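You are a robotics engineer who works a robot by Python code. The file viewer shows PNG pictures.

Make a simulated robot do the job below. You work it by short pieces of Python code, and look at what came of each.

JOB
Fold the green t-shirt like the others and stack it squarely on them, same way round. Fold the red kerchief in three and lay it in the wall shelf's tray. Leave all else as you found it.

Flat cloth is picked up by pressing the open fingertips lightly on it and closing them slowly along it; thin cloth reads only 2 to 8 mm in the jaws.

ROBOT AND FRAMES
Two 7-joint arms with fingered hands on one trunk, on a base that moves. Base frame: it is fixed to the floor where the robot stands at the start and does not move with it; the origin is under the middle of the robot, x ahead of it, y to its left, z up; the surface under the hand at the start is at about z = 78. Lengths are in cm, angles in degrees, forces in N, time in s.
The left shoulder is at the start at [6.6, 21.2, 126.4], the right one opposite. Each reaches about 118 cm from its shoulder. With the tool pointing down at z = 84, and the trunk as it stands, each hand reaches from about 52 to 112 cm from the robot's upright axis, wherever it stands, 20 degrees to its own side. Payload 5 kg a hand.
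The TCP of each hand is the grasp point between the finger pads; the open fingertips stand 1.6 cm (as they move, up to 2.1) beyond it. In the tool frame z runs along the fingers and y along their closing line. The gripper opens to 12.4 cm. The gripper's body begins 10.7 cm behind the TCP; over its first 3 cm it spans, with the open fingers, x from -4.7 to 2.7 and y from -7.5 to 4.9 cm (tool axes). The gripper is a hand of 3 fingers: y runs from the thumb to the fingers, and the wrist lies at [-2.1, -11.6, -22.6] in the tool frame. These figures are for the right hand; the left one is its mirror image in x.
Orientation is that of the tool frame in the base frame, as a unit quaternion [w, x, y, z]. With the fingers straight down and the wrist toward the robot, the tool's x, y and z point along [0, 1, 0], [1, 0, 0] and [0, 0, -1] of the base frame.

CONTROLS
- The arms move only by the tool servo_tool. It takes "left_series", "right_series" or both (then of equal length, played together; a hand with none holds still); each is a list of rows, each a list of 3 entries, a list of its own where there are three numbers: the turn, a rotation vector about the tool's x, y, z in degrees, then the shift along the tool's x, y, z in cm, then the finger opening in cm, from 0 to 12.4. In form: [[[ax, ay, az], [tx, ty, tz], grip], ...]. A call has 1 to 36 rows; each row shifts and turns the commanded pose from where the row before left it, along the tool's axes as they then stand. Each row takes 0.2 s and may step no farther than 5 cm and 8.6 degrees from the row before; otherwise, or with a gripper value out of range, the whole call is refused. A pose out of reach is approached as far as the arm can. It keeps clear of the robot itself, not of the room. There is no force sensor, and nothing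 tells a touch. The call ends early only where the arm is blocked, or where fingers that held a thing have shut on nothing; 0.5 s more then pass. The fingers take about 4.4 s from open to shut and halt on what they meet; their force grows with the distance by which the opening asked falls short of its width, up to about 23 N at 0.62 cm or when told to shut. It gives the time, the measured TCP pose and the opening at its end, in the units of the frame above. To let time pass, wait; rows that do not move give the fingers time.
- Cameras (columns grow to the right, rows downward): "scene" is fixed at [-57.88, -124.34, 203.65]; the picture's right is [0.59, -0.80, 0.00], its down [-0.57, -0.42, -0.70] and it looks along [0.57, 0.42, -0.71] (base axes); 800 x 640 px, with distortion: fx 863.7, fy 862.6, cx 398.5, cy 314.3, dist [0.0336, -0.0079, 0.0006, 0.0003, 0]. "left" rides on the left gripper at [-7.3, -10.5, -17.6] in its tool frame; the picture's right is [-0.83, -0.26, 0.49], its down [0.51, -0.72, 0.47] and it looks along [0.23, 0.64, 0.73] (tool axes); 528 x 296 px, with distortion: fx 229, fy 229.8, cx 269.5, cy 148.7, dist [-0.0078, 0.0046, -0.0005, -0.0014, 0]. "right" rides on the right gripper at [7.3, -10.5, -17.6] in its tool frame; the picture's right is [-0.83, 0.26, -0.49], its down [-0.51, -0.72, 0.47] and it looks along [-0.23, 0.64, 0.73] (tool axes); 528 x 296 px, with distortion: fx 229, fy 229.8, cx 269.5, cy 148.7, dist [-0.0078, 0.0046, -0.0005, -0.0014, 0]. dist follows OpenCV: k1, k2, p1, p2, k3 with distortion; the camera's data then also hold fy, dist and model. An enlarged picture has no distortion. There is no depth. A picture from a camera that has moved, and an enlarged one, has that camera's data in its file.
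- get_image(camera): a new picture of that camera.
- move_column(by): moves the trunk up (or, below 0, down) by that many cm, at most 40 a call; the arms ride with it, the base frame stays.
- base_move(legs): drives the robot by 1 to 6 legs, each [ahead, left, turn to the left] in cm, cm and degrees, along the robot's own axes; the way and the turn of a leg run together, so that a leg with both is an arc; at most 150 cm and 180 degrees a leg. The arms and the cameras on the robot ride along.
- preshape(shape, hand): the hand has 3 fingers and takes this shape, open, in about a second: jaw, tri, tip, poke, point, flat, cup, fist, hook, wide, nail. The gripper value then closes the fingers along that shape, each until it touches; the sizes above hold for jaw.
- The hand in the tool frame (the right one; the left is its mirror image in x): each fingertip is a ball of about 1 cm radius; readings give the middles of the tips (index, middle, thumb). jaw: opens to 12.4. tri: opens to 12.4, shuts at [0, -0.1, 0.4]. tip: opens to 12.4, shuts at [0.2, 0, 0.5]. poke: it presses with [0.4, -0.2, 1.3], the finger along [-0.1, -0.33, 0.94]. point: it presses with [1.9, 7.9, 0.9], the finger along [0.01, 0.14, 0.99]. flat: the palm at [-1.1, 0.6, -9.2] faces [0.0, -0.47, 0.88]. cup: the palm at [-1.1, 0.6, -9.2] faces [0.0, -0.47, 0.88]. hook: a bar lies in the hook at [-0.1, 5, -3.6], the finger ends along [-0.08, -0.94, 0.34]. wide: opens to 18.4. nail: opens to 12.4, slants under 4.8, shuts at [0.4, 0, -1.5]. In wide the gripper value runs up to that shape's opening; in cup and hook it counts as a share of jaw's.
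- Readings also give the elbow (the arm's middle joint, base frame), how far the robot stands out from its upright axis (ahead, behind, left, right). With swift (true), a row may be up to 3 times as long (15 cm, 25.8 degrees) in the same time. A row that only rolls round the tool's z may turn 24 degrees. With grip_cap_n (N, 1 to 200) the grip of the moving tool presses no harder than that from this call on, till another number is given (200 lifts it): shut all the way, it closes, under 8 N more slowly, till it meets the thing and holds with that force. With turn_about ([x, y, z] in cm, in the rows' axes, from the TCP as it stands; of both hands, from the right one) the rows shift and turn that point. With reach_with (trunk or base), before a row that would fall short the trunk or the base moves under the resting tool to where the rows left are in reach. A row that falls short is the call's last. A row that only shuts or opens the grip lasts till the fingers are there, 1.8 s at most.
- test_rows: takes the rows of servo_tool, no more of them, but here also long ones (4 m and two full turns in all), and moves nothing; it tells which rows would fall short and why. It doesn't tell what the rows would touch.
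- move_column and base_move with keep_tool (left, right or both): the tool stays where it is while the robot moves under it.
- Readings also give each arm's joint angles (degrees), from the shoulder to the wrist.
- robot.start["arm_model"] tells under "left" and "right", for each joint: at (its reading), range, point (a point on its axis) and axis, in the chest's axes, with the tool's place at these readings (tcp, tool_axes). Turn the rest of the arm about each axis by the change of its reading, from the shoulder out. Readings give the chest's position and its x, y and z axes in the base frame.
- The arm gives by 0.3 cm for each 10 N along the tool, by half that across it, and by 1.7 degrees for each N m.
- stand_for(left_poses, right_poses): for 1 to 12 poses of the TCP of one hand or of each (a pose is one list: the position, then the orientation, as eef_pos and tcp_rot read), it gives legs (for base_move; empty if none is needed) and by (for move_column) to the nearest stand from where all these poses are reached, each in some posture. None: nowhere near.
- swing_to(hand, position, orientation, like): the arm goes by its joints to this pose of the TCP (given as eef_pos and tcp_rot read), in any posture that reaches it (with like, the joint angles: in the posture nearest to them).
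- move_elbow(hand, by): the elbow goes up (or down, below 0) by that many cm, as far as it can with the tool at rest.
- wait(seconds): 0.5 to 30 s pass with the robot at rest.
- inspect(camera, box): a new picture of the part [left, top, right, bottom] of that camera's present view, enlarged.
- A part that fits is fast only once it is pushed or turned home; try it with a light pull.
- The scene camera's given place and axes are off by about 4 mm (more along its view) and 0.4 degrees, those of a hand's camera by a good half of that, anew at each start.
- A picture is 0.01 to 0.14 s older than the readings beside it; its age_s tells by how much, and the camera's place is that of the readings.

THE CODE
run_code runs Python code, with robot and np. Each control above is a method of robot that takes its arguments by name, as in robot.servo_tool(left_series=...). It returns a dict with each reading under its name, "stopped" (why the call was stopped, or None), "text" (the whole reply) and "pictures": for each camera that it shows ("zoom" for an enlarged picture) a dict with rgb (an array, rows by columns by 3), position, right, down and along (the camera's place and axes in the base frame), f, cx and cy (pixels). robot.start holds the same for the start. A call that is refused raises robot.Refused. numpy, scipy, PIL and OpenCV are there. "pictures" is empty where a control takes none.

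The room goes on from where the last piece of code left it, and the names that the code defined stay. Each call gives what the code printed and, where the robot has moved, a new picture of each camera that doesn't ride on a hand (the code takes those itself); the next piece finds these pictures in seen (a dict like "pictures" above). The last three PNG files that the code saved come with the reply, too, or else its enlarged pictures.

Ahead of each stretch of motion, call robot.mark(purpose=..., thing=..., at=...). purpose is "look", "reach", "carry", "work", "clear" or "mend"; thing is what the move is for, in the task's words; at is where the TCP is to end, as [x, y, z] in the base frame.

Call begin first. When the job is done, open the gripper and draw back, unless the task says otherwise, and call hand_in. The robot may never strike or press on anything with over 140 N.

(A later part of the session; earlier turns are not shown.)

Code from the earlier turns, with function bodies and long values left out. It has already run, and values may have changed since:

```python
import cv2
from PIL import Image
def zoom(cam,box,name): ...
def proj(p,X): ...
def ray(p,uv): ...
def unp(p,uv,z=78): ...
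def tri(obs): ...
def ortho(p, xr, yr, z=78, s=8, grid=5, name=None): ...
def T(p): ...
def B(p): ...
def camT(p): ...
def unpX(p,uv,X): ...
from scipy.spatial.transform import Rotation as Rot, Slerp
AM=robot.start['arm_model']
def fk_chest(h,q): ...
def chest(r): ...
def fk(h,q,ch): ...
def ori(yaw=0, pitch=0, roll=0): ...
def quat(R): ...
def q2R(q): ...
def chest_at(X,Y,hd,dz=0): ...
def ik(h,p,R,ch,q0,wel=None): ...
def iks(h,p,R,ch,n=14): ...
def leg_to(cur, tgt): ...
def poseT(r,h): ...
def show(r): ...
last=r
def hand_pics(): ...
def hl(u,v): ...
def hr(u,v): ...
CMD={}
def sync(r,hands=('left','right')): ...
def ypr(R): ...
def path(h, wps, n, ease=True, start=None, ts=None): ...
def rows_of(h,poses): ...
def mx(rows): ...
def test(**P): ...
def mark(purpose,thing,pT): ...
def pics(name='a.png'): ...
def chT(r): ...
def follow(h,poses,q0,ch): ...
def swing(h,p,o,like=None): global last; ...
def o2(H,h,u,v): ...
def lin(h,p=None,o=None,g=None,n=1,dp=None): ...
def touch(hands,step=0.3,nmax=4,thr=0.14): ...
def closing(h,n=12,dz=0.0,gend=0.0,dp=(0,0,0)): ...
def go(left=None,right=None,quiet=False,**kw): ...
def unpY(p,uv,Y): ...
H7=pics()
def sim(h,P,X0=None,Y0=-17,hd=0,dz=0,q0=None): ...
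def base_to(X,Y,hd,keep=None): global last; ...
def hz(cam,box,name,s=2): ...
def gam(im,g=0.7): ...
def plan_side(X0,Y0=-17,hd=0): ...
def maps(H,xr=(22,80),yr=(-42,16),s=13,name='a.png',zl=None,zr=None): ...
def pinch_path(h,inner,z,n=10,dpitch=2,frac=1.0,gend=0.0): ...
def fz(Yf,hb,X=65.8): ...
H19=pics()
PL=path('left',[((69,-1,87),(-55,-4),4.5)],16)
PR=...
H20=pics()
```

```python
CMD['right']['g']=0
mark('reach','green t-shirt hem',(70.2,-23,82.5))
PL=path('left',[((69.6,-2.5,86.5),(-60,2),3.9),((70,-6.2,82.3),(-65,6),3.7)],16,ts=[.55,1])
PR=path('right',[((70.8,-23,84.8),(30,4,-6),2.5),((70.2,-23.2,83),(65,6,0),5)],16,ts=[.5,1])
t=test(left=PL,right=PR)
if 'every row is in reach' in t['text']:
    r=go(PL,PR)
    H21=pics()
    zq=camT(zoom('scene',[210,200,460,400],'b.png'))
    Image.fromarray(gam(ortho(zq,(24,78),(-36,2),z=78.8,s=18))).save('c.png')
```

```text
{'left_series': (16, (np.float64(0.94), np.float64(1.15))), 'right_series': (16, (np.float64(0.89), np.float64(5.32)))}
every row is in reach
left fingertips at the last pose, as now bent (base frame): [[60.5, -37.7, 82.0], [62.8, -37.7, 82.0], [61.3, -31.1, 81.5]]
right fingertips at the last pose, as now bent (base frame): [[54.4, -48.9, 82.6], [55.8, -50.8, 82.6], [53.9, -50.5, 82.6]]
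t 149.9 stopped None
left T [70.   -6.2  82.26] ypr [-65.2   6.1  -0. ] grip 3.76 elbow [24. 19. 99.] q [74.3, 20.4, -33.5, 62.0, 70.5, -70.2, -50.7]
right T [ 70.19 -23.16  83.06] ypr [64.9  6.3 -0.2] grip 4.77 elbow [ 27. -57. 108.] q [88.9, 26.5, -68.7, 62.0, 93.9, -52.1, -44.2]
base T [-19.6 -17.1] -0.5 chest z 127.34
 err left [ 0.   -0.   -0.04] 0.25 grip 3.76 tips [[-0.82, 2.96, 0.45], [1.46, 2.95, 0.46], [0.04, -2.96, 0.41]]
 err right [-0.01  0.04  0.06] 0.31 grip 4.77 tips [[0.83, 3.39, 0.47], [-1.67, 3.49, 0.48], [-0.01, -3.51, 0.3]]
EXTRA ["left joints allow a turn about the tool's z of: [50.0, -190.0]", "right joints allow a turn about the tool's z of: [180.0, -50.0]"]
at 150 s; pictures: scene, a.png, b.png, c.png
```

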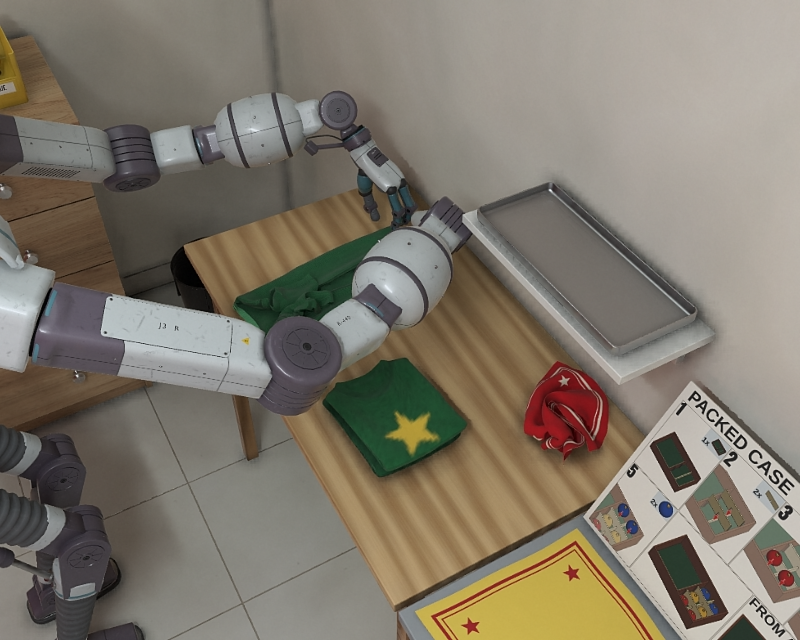

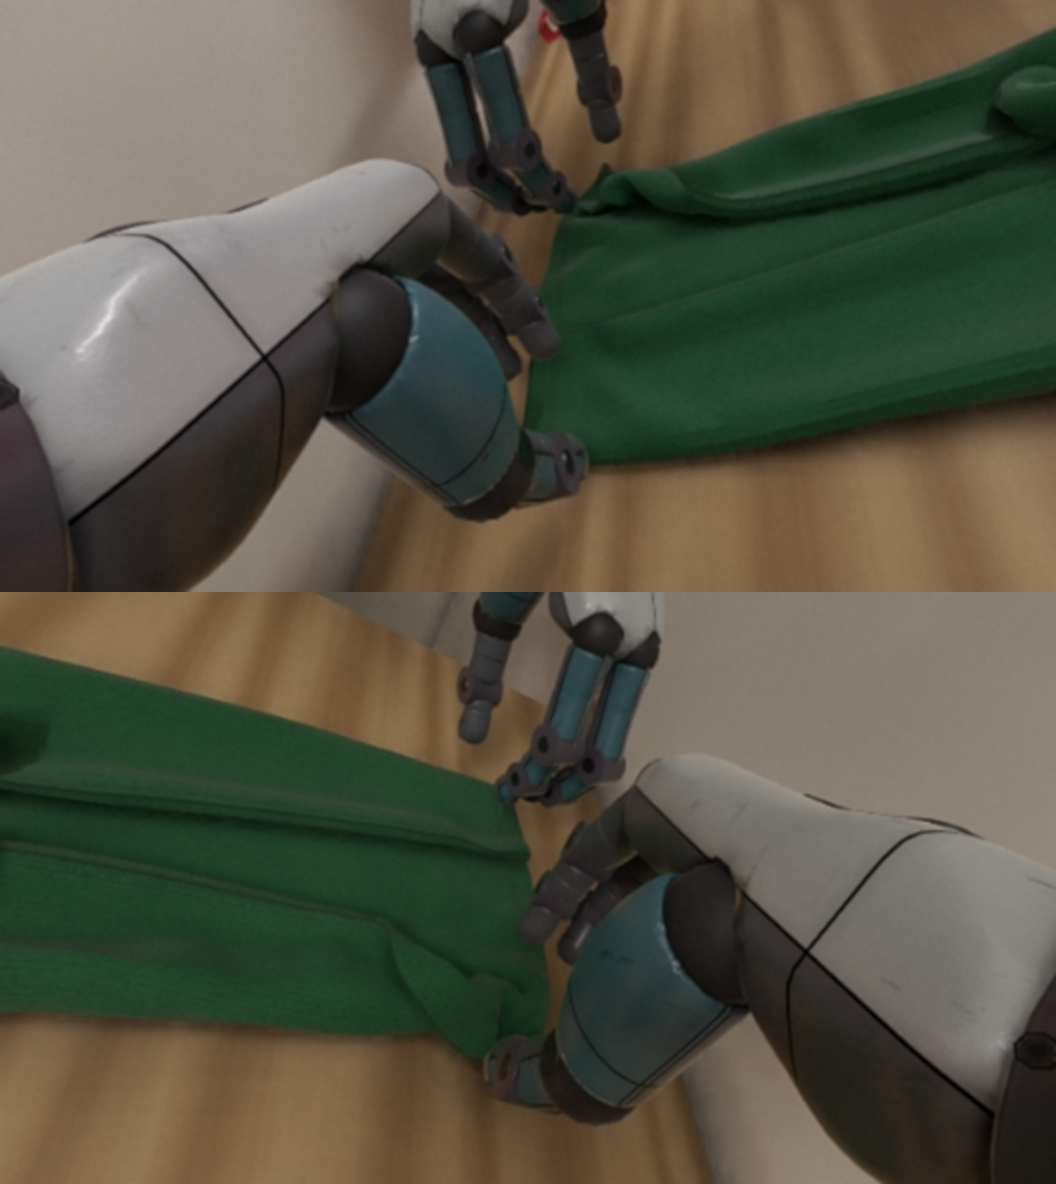

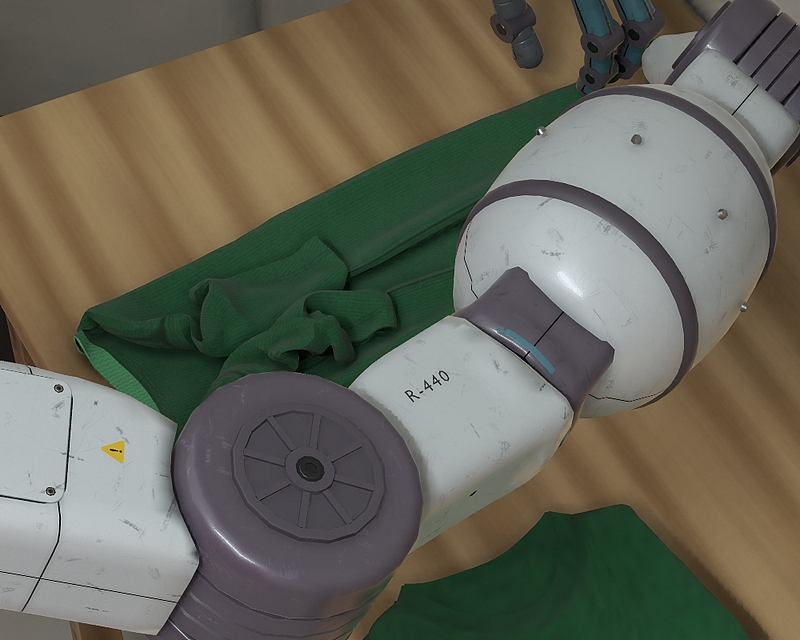

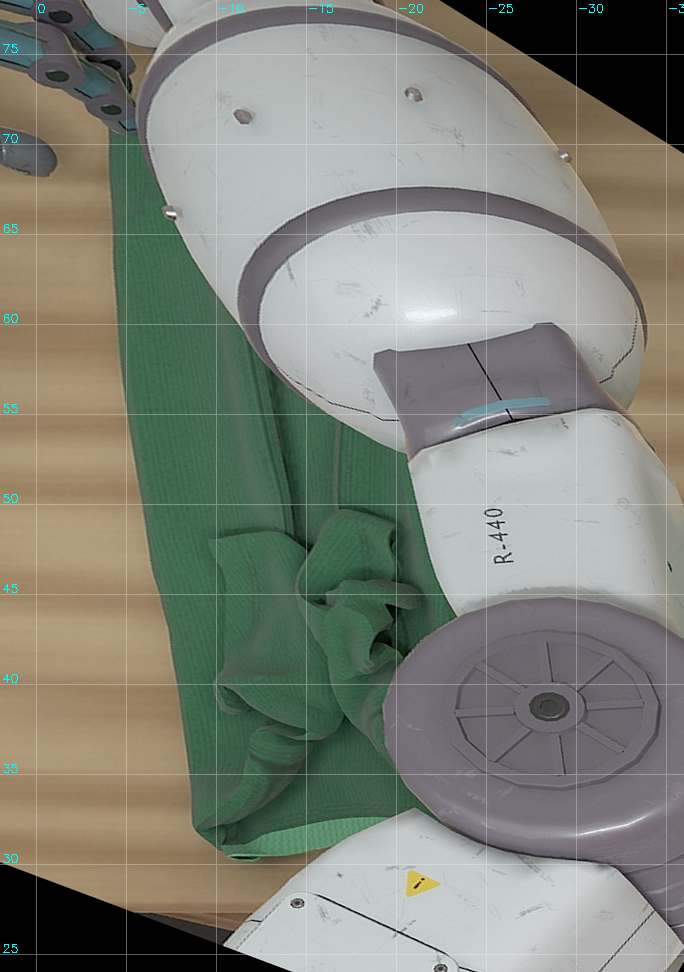

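```python
im=cv2.resize(H19['right']['rgb'][0:100,380:528],None,fx=7,fy=7,interpolation=cv2.INTER_CUBIC)
Image.fromarray(gam(im)).save('a.png')
zz=camT(zoom('scene',[410,180,500,252],'b.png'))
p,R,pts=fk('right',last['right_joint angles'],chT(last)); print(pts.round(1))
ax=chT(last)[1]@fk_chest('right',last['right_joint angles'])[3][5]; print(ax)
```

```text
[[-13.4 -30.  126.5]
 [-13.4 -38.3 126.5]
 [ -1.9 -44.8 120.9]
 [ 26.9 -56.9 108.2]
 [ 40.5 -52.4 105.9]
 [ 66.1 -36.8 104.2]
 [ 67.7 -33.3 100.2]]
[ 0.43587634 -0.7643959  -0.47499888]
at 150 s; pictures: a.png, b.png
```

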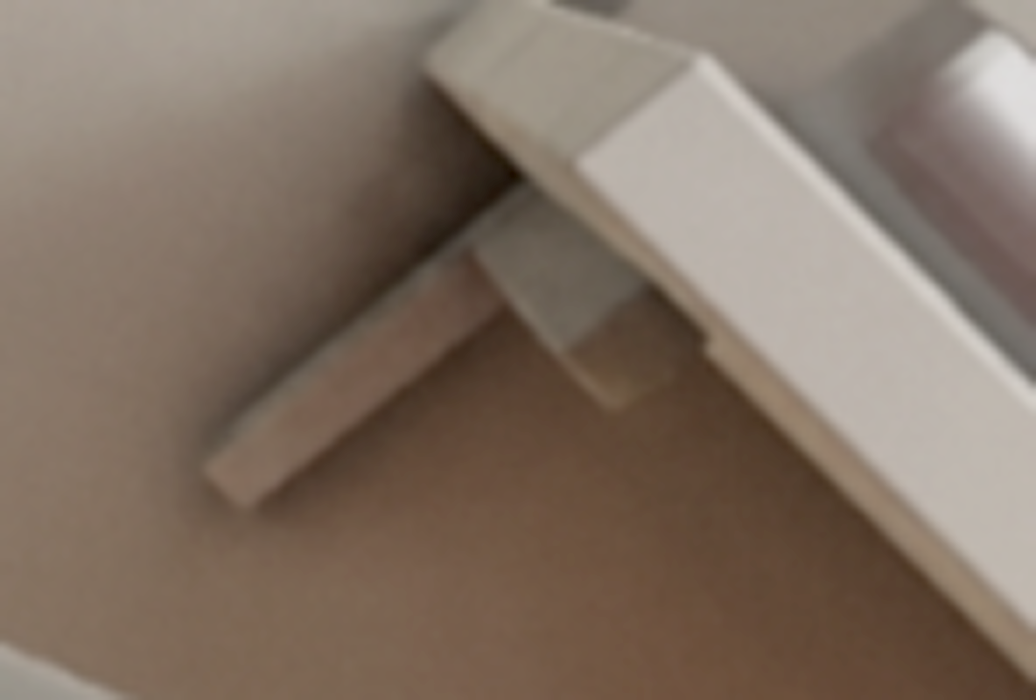

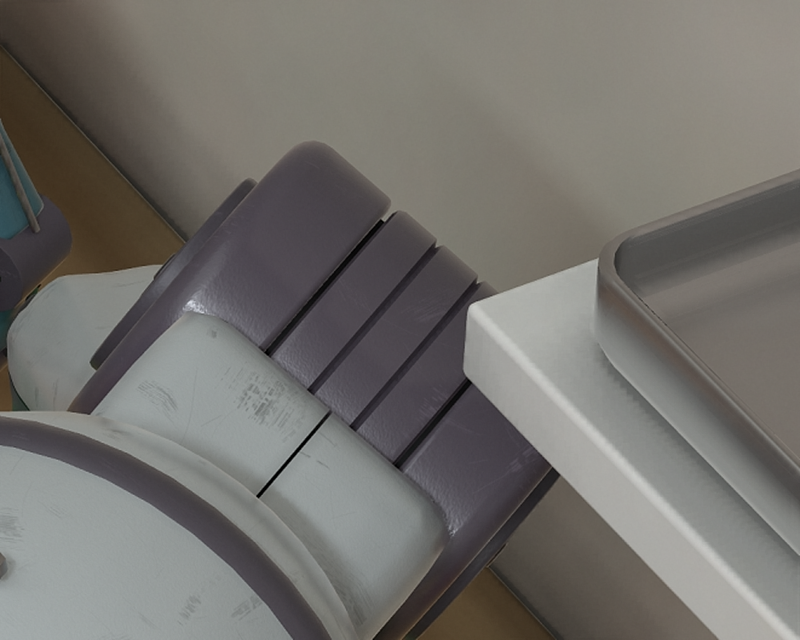

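```python
hp=lambda u,v:(H19['right'],(380+(u+.5)/7-.5,(v+.5)/7-.5))
print('top FL',tri([(zz,(468,307)),hp(702,55)]))
print('bot FL',tri([(zz,(465,372)),hp(574,163)]))
print('bot FL',tri([(zz,(465,372)),hp(574,163),o2(H7,'right',0,592)][:2]))
print('bot BL', unpX(*hp(424,68),83.6),'bracket low',unpX(*hp(245,510),83))
```

```text
top FL (array([ 64.99, -40.97, 110.04]), array([0.11, 0.11]))
bot FL (array([ 65.  , -41.  , 108.44]), array([0.1, 0.1]))
bot FL (array([ 65.  , -41.  , 108.44]), array([0.1, 0.1]))
bot BL [ 83.6        -41.59728437 108.19440737] bracket low [ 83.         -46.85612545  99.85478517]
at 150 s; pictures: none, as the robot has not moved
```

```python
BOX={'shelf':((65,-83.5,108.4),(84,-41,110)),'tray':((66,-80.5,110),(83.5,-42.5,112.8)),'wall':((83.3,-200,0),(100,100,250)),
     'table':((28,-83.3,74),(83,13,78)),'stack':((34.5,-65,78),(54,-42,83.5)),'poster':((58,-130,76),(84,-84,112)),'table2':((27,-180,72),(83,-84,78)),
     'dresser':((-60,46,0),(17,100,93)),'ybox':((-40,48,93),(8,90,112)),'br1':((69,-48,106),(84,-45.5,108.4)),'br2':((69,-79,106),(84,-76.5,108.4))}
def spheres(h,q,ch):
    p,R,pts=fk(h,q,ch); ax=ch[1]@fk_chest(h,q)[3][5]; s=1 if h=='right' else -1
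    e,w=pts[3],pts[5]; out=[]
    for t in (0.3,0.6): out.append(('upper',pts[1]+(e-pts[1])*t,6.5))
    out.append(('elbow',e,8)); out.append(('fore',e+(w-e)*0.25,5.5)); out.append(('ball',e+(w-e)*0.58,9)); out.append(('fore',e+(w-e)*0.85,5.5))
    for k in (-2.2,0,2.2): out.append(('wrist',w+ax*k,5.2))
    for v,r in [((-2*s,-7,-17),4),((-1.3*s,-2.5,-13.5),3.8),((-0.7*s,2,-10.5),3.5),((7.3*s,-11.5,-18.5),3),((-0.5*s,4,-6),2.4),((0,-4,-6),2)]:
        out.append(('cam' if abs(v[0])>7 else 'hand',p+R@np.array(v),r))
    return out
def clearance(h,qs,ch):
    best={}
    for i,q in enumerate(qs):
        for nm,c,r in spheres(h,q,ch):
            for b,(lo,hi) in BOX.items():
                d=np.linalg.norm(c-np.clip(c,lo,hi))-r
                if b not in best or d<best[b][0]: best[b]=(round(float(d),1),nm,i)
    return {b:v for b,v in best.items() if v[0]<5}
def check(ch=None,q0=None,**P):
    ch=ch or chT(last); Q={}
    for h,v in P.items():
        o_=follow(h,v,(q0 or {}).get(h,last[h+'_joint angles']),ch); rg=np.array(AM[h]['range'])
        Q[h]=[a[0] for a in o_]
        mg=min(np.minimum(q-rg[:,0],rg[:,1]-q).min() for q in Q[h])
        print(h,'err',round(max(a[1] for a in o_),1),'margin',round(mg),'q',Q[h][-1].round(),'elbow',fk(h,Q[h][-1],ch)[2][3].round(),clearance(h,Q[h],ch))
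    n=max(len(v) for v in Q.values())
    for h in ['left','right']:
        if h not in Q: Q[h]=[np.array((q0 or {}).get(h,last[h+'_joint angles']))]*n
    best=(99,)
    for i in range(n):
        A=spheres('left',Q['left'][i],ch); Bs=spheres('right',Q['right'][i],ch)
        for a in A:
            for b in Bs:
                d=np.linalg.norm(a[1]-b[1])-a[2]-b[2]
                if d<best[0]: best=(round(float(d),1),a[0],b[0],i)
    print('arm-arm',best); return Q
print(clearance('right',[last['right_joint angles']],chT(last)))
PL=path('left',[((70,-6.3,79.5),(-65,5),3.7)],5); PR=path('right',[((70.3,-23.1,80.2),(65,4),4.8)],5)
check(left=PL,right=PR)
r=go(PL,PR,quiet=True)
touch(['left','right'],step=0.15,nmax=5,thr=0.10)
H21=pics()
```

```text
{'shelf': (0.6, 'fore', 0), 'tray': (2.7, 'fore', 0), 'br1': (2.7, 'wrist', 0)}
left err 0.0 margin 43 q [ 74.  20. -34.  60.  70. -69. -52.] elbow [23. 18. 99.] {}
right err 0.0 margin 47 q [ 89.  24. -70.  58.  93. -52. -45.] elbow [ 27. -55. 108.] {'shelf': (0.7, 'fore', 0), 'tray': (2.9, 'fore', 0), 'br1': (2.9, 'wrist', 0)}
arm-arm (6.1, 'hand', 'hand', 4)
 err left [ 0.04 -0.05 -0.03] 0.39 grip 3.76 tips [[-0.82, 2.96, 0.45], [1.46, 2.95, 0.46], [0.04, -2.96, 0.41]]
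 err right [ 0.03  0.06 -0.02] 0.27 grip 4.85 tips [[0.83, 3.39, 0.47], [-1.6, 3.38, 0.55], [-0.01, -3.51, 0.3]]
EXTRA ["left joints allow a turn about the tool's z of: [40.0, -190.0]", "right joints allow a turn about the tool's z of: [170.0, -40.0]"]
 err left [ 0.01 -0.04  0.08] 0.28 grip 3.74 tips [[-0.82, 2.96, 0.45], [1.46, 2.95, 0.46], [0.04, -2.96, 0.41]]
 err right [0.01 0.06 0.04] 0.16 grip 4.85 tips [[0.83, 3.39, 0.47], [-1.6, 3.38, 0.55], [-0.01, -3.51, 0.3]]
EXTRA ["left joints allow a turn about the tool's z of: [40.0, -190.0]", "right joints allow a turn about the tool's z of: [170.0, -40.0]"]
{'left': np.float64(79.35), 'right': np.float64(80.05)}
 err left [-0.04 -0.02  0.17] 0.36 grip 3.92 tips [[-0.82, 2.96, 0.45], [1.46, 2.95, 0.46], [0.05, -2.84, 0.34]]
 err right [0.02 0.02 0.16] 0.07 grip 4.85 tips [[0.83, 3.39, 0.47], [-1.6, 3.38, 0.55], [0.07, -3.57, 0.26]]
EXTRA ["left joints allow a turn about the tool's z of: [40.0, -180.0]", "right joints allow a turn about the tool's z of: [170.0, -40.0]"]
{'left': np.float64(79.2), 'right': np.float64(79.9)}
at 152 s; pictures: scene, a.png
```

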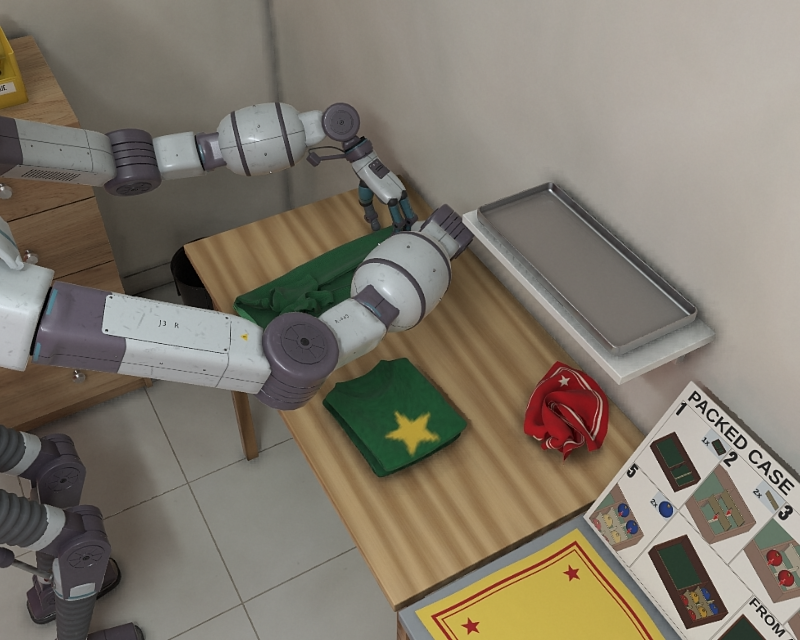

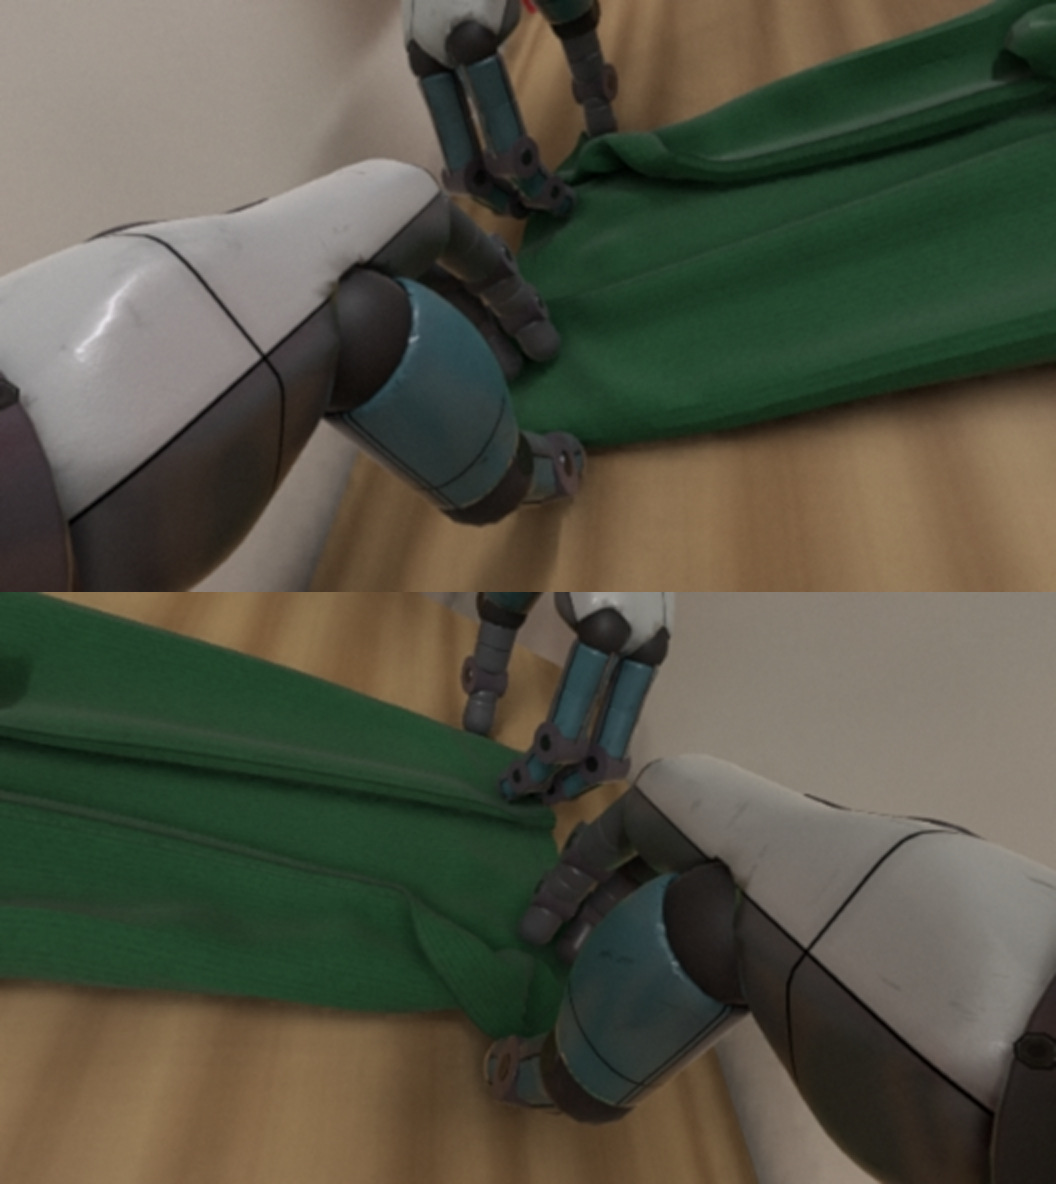

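```python
PL=pinch_path('left','fingers',79.13,11,dpitch=-2,frac=0.55); PR=pinch_path('right','fingers',79.8,11,dpitch=-2,frac=0.7)
t=test(left=PL,right=PR)
mark('work','green t-shirt hem',(34,-22,83))
r=go(PL,PR)
H22=pics()
```

```text
{'left_series': (13, (np.float64(0.1), np.float64(1.0))), 'right_series': (13, (np.float64(0.16), np.float64(1.0)))}
every row is in reach
left fingertips at the last pose, as now bent (base frame): [[60.5, -38.5, 78.7], [62.8, -38.5, 78.7], [61.2, -32.7, 78.6]]
right fingertips at the last pose, as now bent (base frame): [[57.9, -46.1, 79.4], [59.5, -47.9, 79.4], [53.2, -51.2, 79.3]]
t 155.5 stopped None
left T [70.42 -7.21 79.29] ypr [-65.1   3.2  -0.4] grip 0.54 elbow [24. 17. 99.] q [75.2, 18.1, -35.2, 57.4, 68.3, -69.5, -51.5]
right T [ 70.94 -21.56  79.82] ypr [65.   2.2  0.1] grip 0.83 elbow [ 28. -53. 108.] q [89.3, 21.5, -70.1, 55.2, 91.6, -53.6, -44.7]
base T [-19.6 -17.1] -0.5 chest z 127.34
 err left [-0.01  0.01  0.16] 0.44 grip 0.54 tips [[-0.83, 1.22, 0.51], [1.51, 0.81, 0.31], [0.01, -0.7, 0.06]]
 err right [-0.07  0.02  0.02] 0.25 grip 0.83 tips [[0.84, 1.28, 0.45], [-1.59, 1.16, 0.33], [0.13, -0.72, 0.06]]
EXTRA ["left joints allow a turn about the tool's z of: [40.0, -180.0]", "right joints allow a turn about the tool's z of: [160.0, -30.0]"]
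at 156 s; pictures: scene, a.png
```

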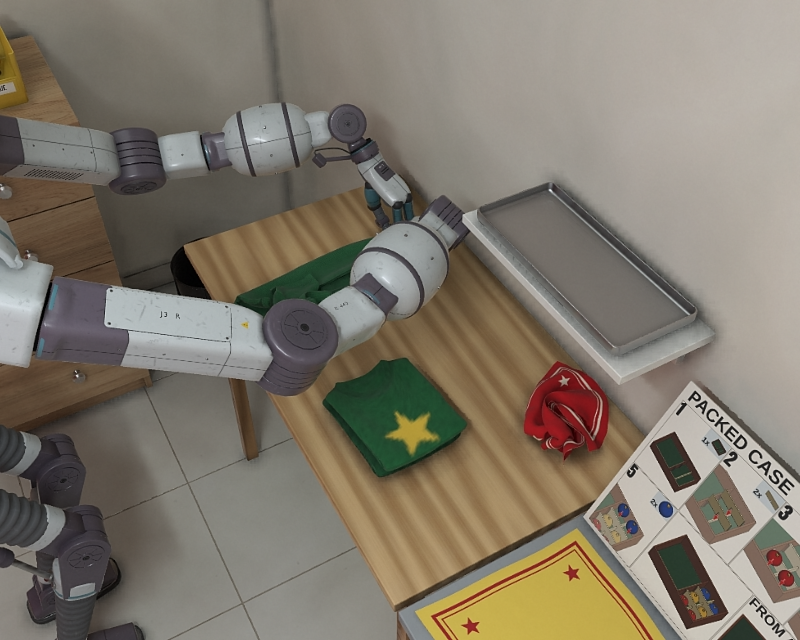

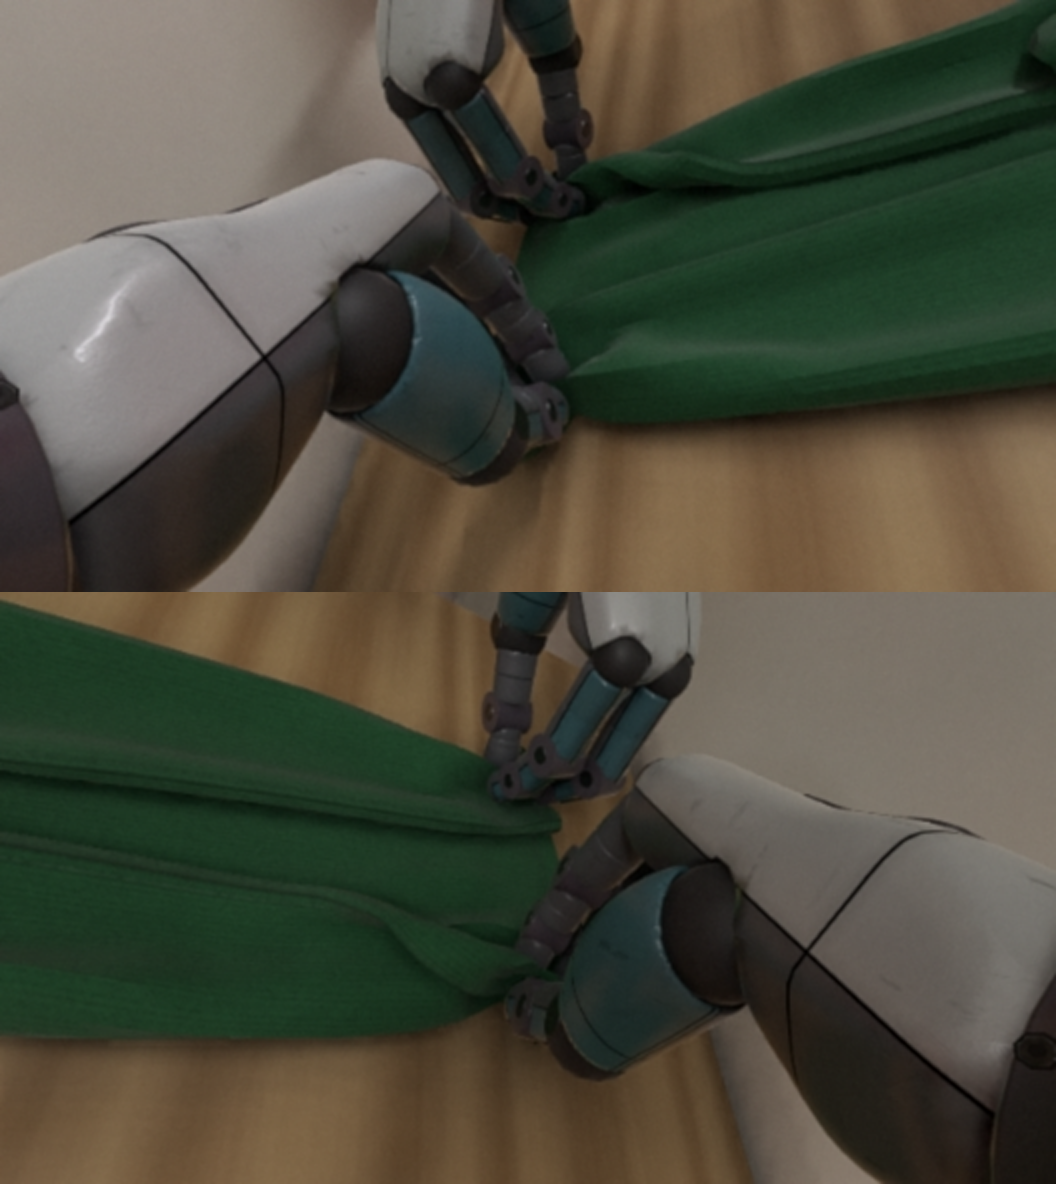

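```python
WL=[((67,-7.3,82.6),(-65,3,6),0),((60.5,-7.6,88.3),(-63,3,10),0),((53.3,-8.1,93.0),(-60,4,15),0),((46.5,-8.6,90.2),(-58,6,21),0),((40.5,-9.1,85.6),(-56,8,26),0),((36.3,-9.5,82.6),(-55,9,30),0)]
WR=[((67.5,-21.8,83.1),(65,2,-6),0),((61,-22.1,88.8),(63,3,-10),0),((53.8,-22.6,93.5),(60,4,-15),0),((47,-23.1,90.7),(58,6,-21),0),((41,-23.6,86.1),(56,8,-26),0),((36.8,-24.0,83.1),(55,9,-30),0)]
PL=path('left',WL,28); PR=path('right',WR,28)
t=test(left=PL,right=PR); check(left=PL,right=PR);
if 'every row is in reach' in t['text']:
    r=go(PL[:18],PR[:18])
    H23=pics()
    zq=camT(zoom('scene',[210,180,460,380],'b.png'))
```

```text
{'left_series': (28, (np.float64(2.11), np.float64(1.79))), 'right_series': (28, (np.float64(2.11), np.float64(1.79)))}
every row is in reach
left fingertips at the last pose, as now bent (base frame): [[28.9, -24.8, 82.0], [30.8, -24.0, 83.3], [29.2, -22.8, 82.5]]
right fingertips at the last pose, as now bent (base frame): [[24.6, -35.8, 82.4], [25.4, -37.7, 83.6], [23.0, -37.4, 82.8]]
left err 0.0 margin 10 q [ 34.  39. -39. 134.  14. -63.  -9.] elbow [-4. 33. 89.] {}
right err 0.0 margin 11 q [ 69.  52. -78. 133.   8. -58.  23.] elbow [  9. -74. 104.] {'shelf': (2.3, 'wrist', 4), 'tray': (4.6, 'wrist', 4)}
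arm-arm (1.5, 'hand', 'hand', 27)
t 159.7 stopped None
left T [47.02 -8.39 90.58] ypr [-58.4   5.8  20.4] grip 0.53 elbow [ 9. 31. 94.] q [54.0, 37.4, -35.6, 122.3, 41.0, -71.2, -14.0]
right T [ 47.54 -23.08  90.96] ypr [ 58.3   5.6 -20.5] grip 0.54 elbow [ 17. -72. 111.] q [86.3, 48.5, -76.0, 120.9, 42.0, -54.3, 11.5]
base T [-19.6 -17.1] -0.5 chest z 127.35
 err left [-0.02  0.16  0.08] 0.2 grip 0.53 tips [[-0.83, 1.22, 0.51], [1.5, 0.71, 0.32], [0.01, -0.7, 0.06]]
 err right [ 0.02 -0.02 -0.03] 0.19 grip 0.54 tips [[0.89, 1.2, 0.43], [-1.48, 0.97, 0.37], [0.13, -0.91, 0.26]]
EXTRA ["left joints allow a turn about the tool's z of: [220.0, -150.0]", "right joints allow a turn about the tool's z of: [140.0, -210.0]"]
at 160 s; pictures: scene, a.png, b.png
```

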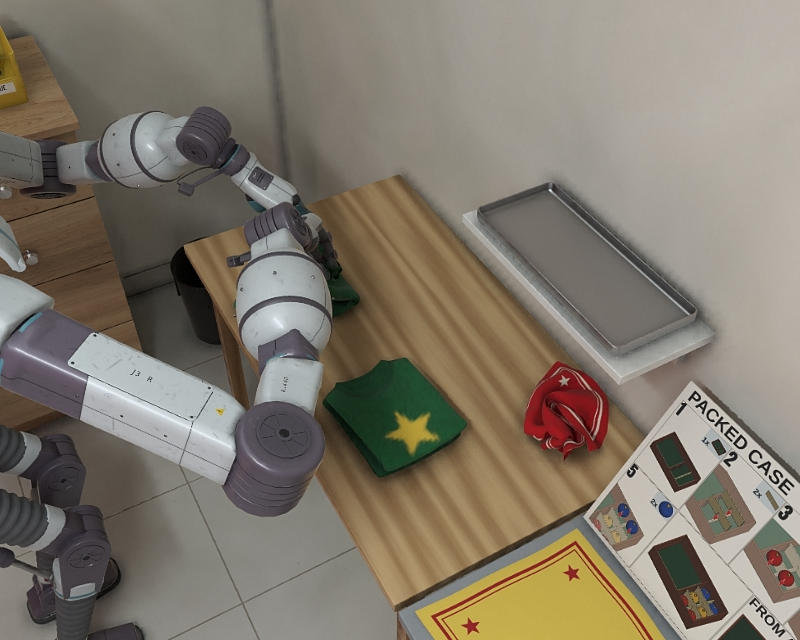

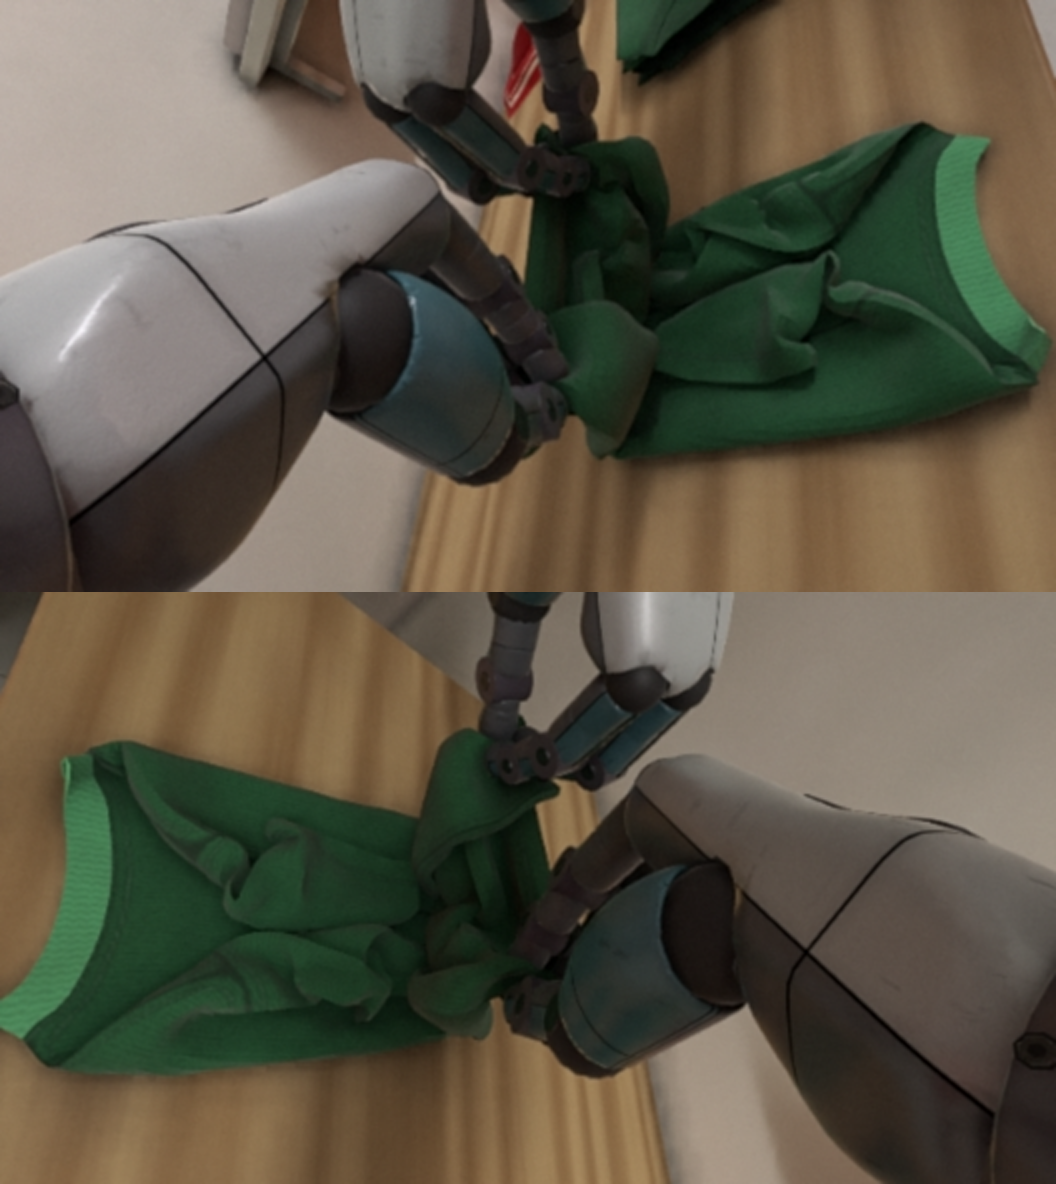

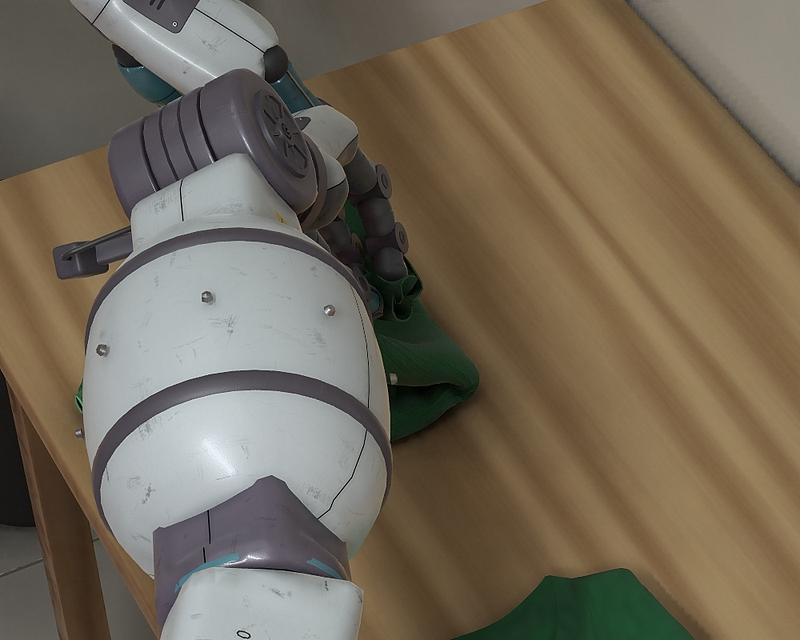

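```python
maps(H23,xr=(24,62),yr=(-32,0),s=22,name='c.png',zl=78.7,zr=79.4)
print(unp(zq,(478,380),79))
hz('right',[170,50,330,230],'a.png'); hz('left',[230,50,400,240],'b.png');
```

```text
[ 53.82155379 -21.85662111  79.        ]
at 160 s; pictures: c.png, a.png, b.png
```

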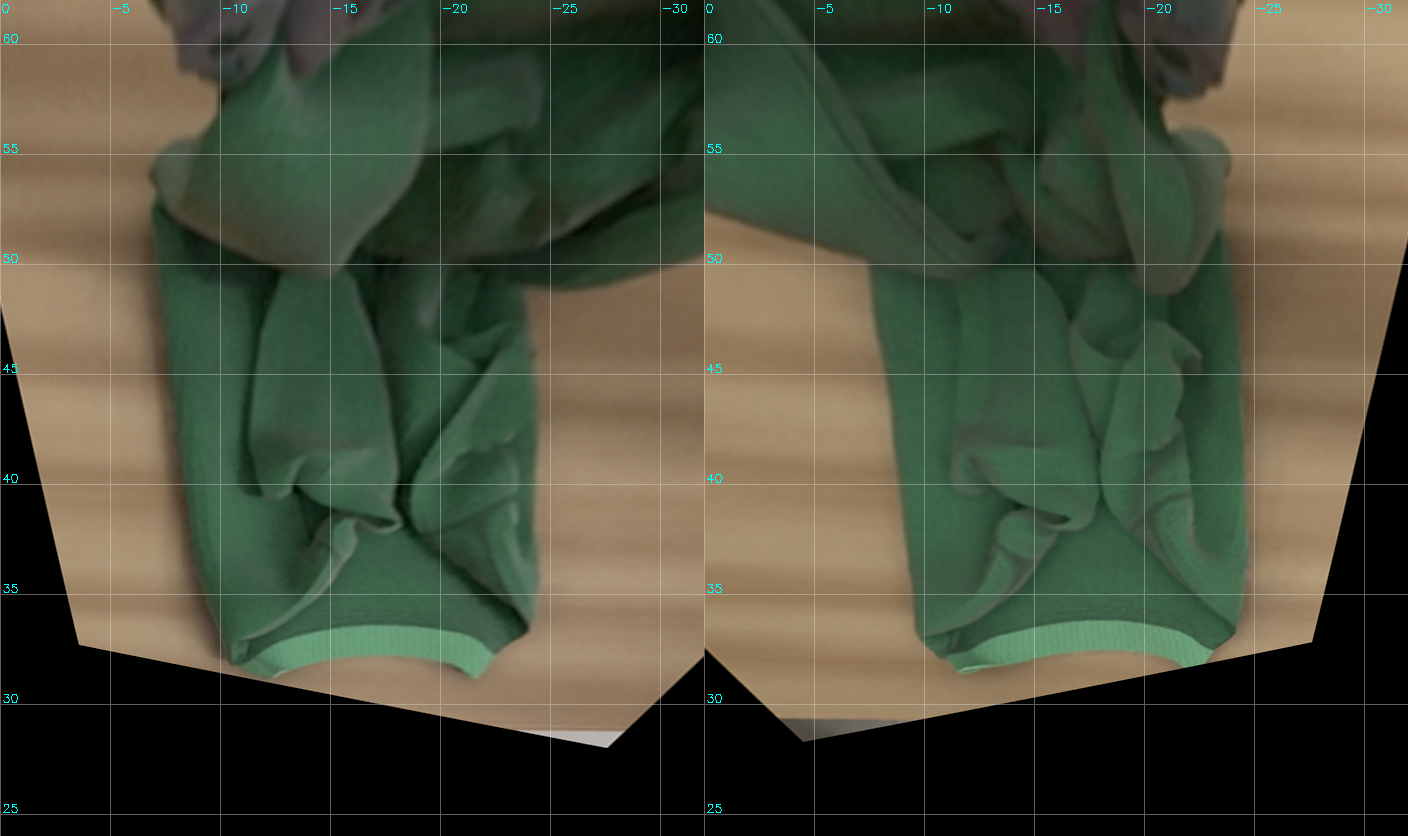

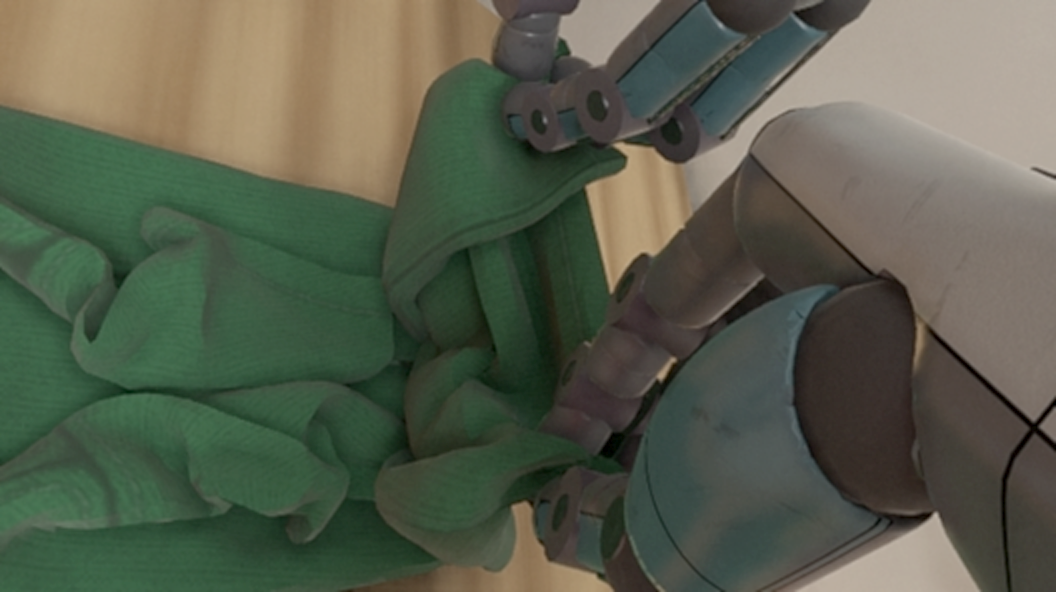

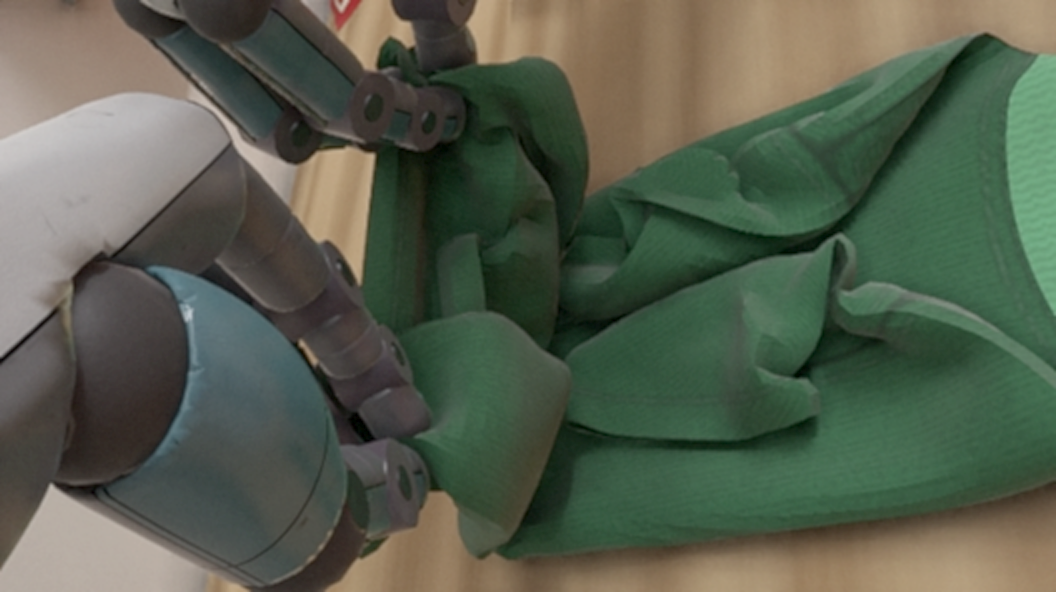

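```python
def tiltY(yaw,pitch,a): return tuple(ypr(Rot.from_euler('y',-a,degrees=True).as_matrix()@ori(yaw,pitch)))
def mk():
    WL=[((41.5,-9.0,87.0),tiltY(-63,4,38),0),((36.6,-9.5,83.2),tiltY(-63,6,55),0)]
    WR=[((42.0,-23.7,87.5),tiltY(63,4,38),0),((37.0,-24.1,83.7),tiltY(63,6,55),0)]
    return path('left',WL,12),path('right',WR,12)
PL,PR=mk()
for X0 in [-32,-38]: check(ch=chest_at(X0,-17,0),left=PL,right=PR)
mark('work','green t-shirt hem',(37,-24.1,83.7))
r=base_to(-36,-17,0,keep='both')
for h in CMD: CMD[h]['g']=0
PL,PR=mk()
t=test(left=PL,right=PR); check(left=PL,right=PR)
if 'every row is in reach' in t['text']:
    r=go(PL,PR)
    H24=pics()
    zq=camT(zoom('scene',[210,220,410,380],'b.png'))
    maps(H24,xr=(24,62),yr=(-32,0),s=22,name='c.png',zl=79,zr=79.7)
```

```text
left err 0.0 margin 27 q [ 32.  37. -32. 117.  26. -19. -39.] elbow [-18.  31.  88.] {'table': (4.7, 'hand', 11)}
right err 0.0 margin 27 q [ 45.  47. -51. 117. -13. -18.  11.] elbow [-11. -71.  95.] {}
arm-arm (2.3, 'hand', 'hand', 0)
left err 0.0 margin 35 q [ 39.  35. -34. 109.  35. -19. -46.] elbow [-19.  30.  88.] {'table': (4.7, 'hand', 11)}
right err 0.0 margin 35 q [ 50.  44. -51. 109.  -2. -15.   1.] elbow [-14. -69.  94.] {}
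arm-arm (2.3, 'hand', 'hand', 0)
t 163.9 stopped None
left T [47.32 -8.57 90.46] ypr [-58.6   5.8  20.3] grip 0.53 elbow [ 2. 25. 96.] q [67.1, 28.4, -37.8, 96.3, 47.2, -65.9, -27.0]
right T [ 47.75 -23.23  90.83] ypr [ 58.3   5.6 -20.3] grip 0.53 elbow [  7. -66. 112.] q [92.7, 39.3, -76.8, 95.4, 56.4, -46.4, -5.6]
base T [-36.4 -17. ] 0.1 chest z 127.32
{'left_series': (12, (np.float64(1.41), np.float64(4.4))), 'right_series': (12, (np.float64(1.41), np.float64(4.44)))}
every row is in reach
left fingertips at the last pose, as now bent (base frame): [[29.0, -25.1, 82.9], [30.5, -24.1, 84.5], [29.6, -23.1, 82.9]]
right fingertips at the last pose, as now bent (base frame): [[24.6, -35.8, 83.3], [25.0, -37.4, 85.0], [23.4, -37.8, 83.2]]
left err 0.0 margin 32 q [ 36.  35. -33. 112.  32. -19. -44.] elbow [-19.  30.  88.] {'table': (4.7, 'hand', 11)}
right err 0.0 margin 32 q [ 49.  45. -51. 112.  -5. -16.   4.] elbow [-13. -70.  94.] {}
arm-arm (2.4, 'hand', 'hand', 0)
t 166.9 stopped None
left T [36.59 -9.54 83.25] ypr [-48.2  39.1  47.1] grip 0.53 elbow [-19.  30.  88.] q [36.1, 35.3, -33.1, 111.7, 31.3, -18.5, -43.1]
right T [ 36.95 -24.1   83.75] ypr [ 48.3  38.7 -46.8] grip 0.53 elbow [-13. -70.  94.] q [48.0, 44.4, -50.3, 111.7, -3.8, -16.4, 2.6]
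base T [-36.4 -17. ] 0.1 chest z 127.32
 err left [-0.01 -0.04  0.05] 0.28 grip 0.53 tips [[-0.83, 1.22, 0.51], [1.5, 0.71, 0.32], [0.04, -0.65, 0.04]]
 err right [-0.05  0.    0.05] 0.3 grip 0.53 tips [[0.89, 1.2, 0.43], [-1.48, 0.97, 0.37], [0.06, -0.81, 0.22]]
EXTRA ["left joints allow a turn about the tool's z of: [250.0, -80.0]", "right joints allow a turn about the tool's z of: [80.0, -250.0]"]
at 167 s; pictures: scene, a.png, b.png, c.png
```

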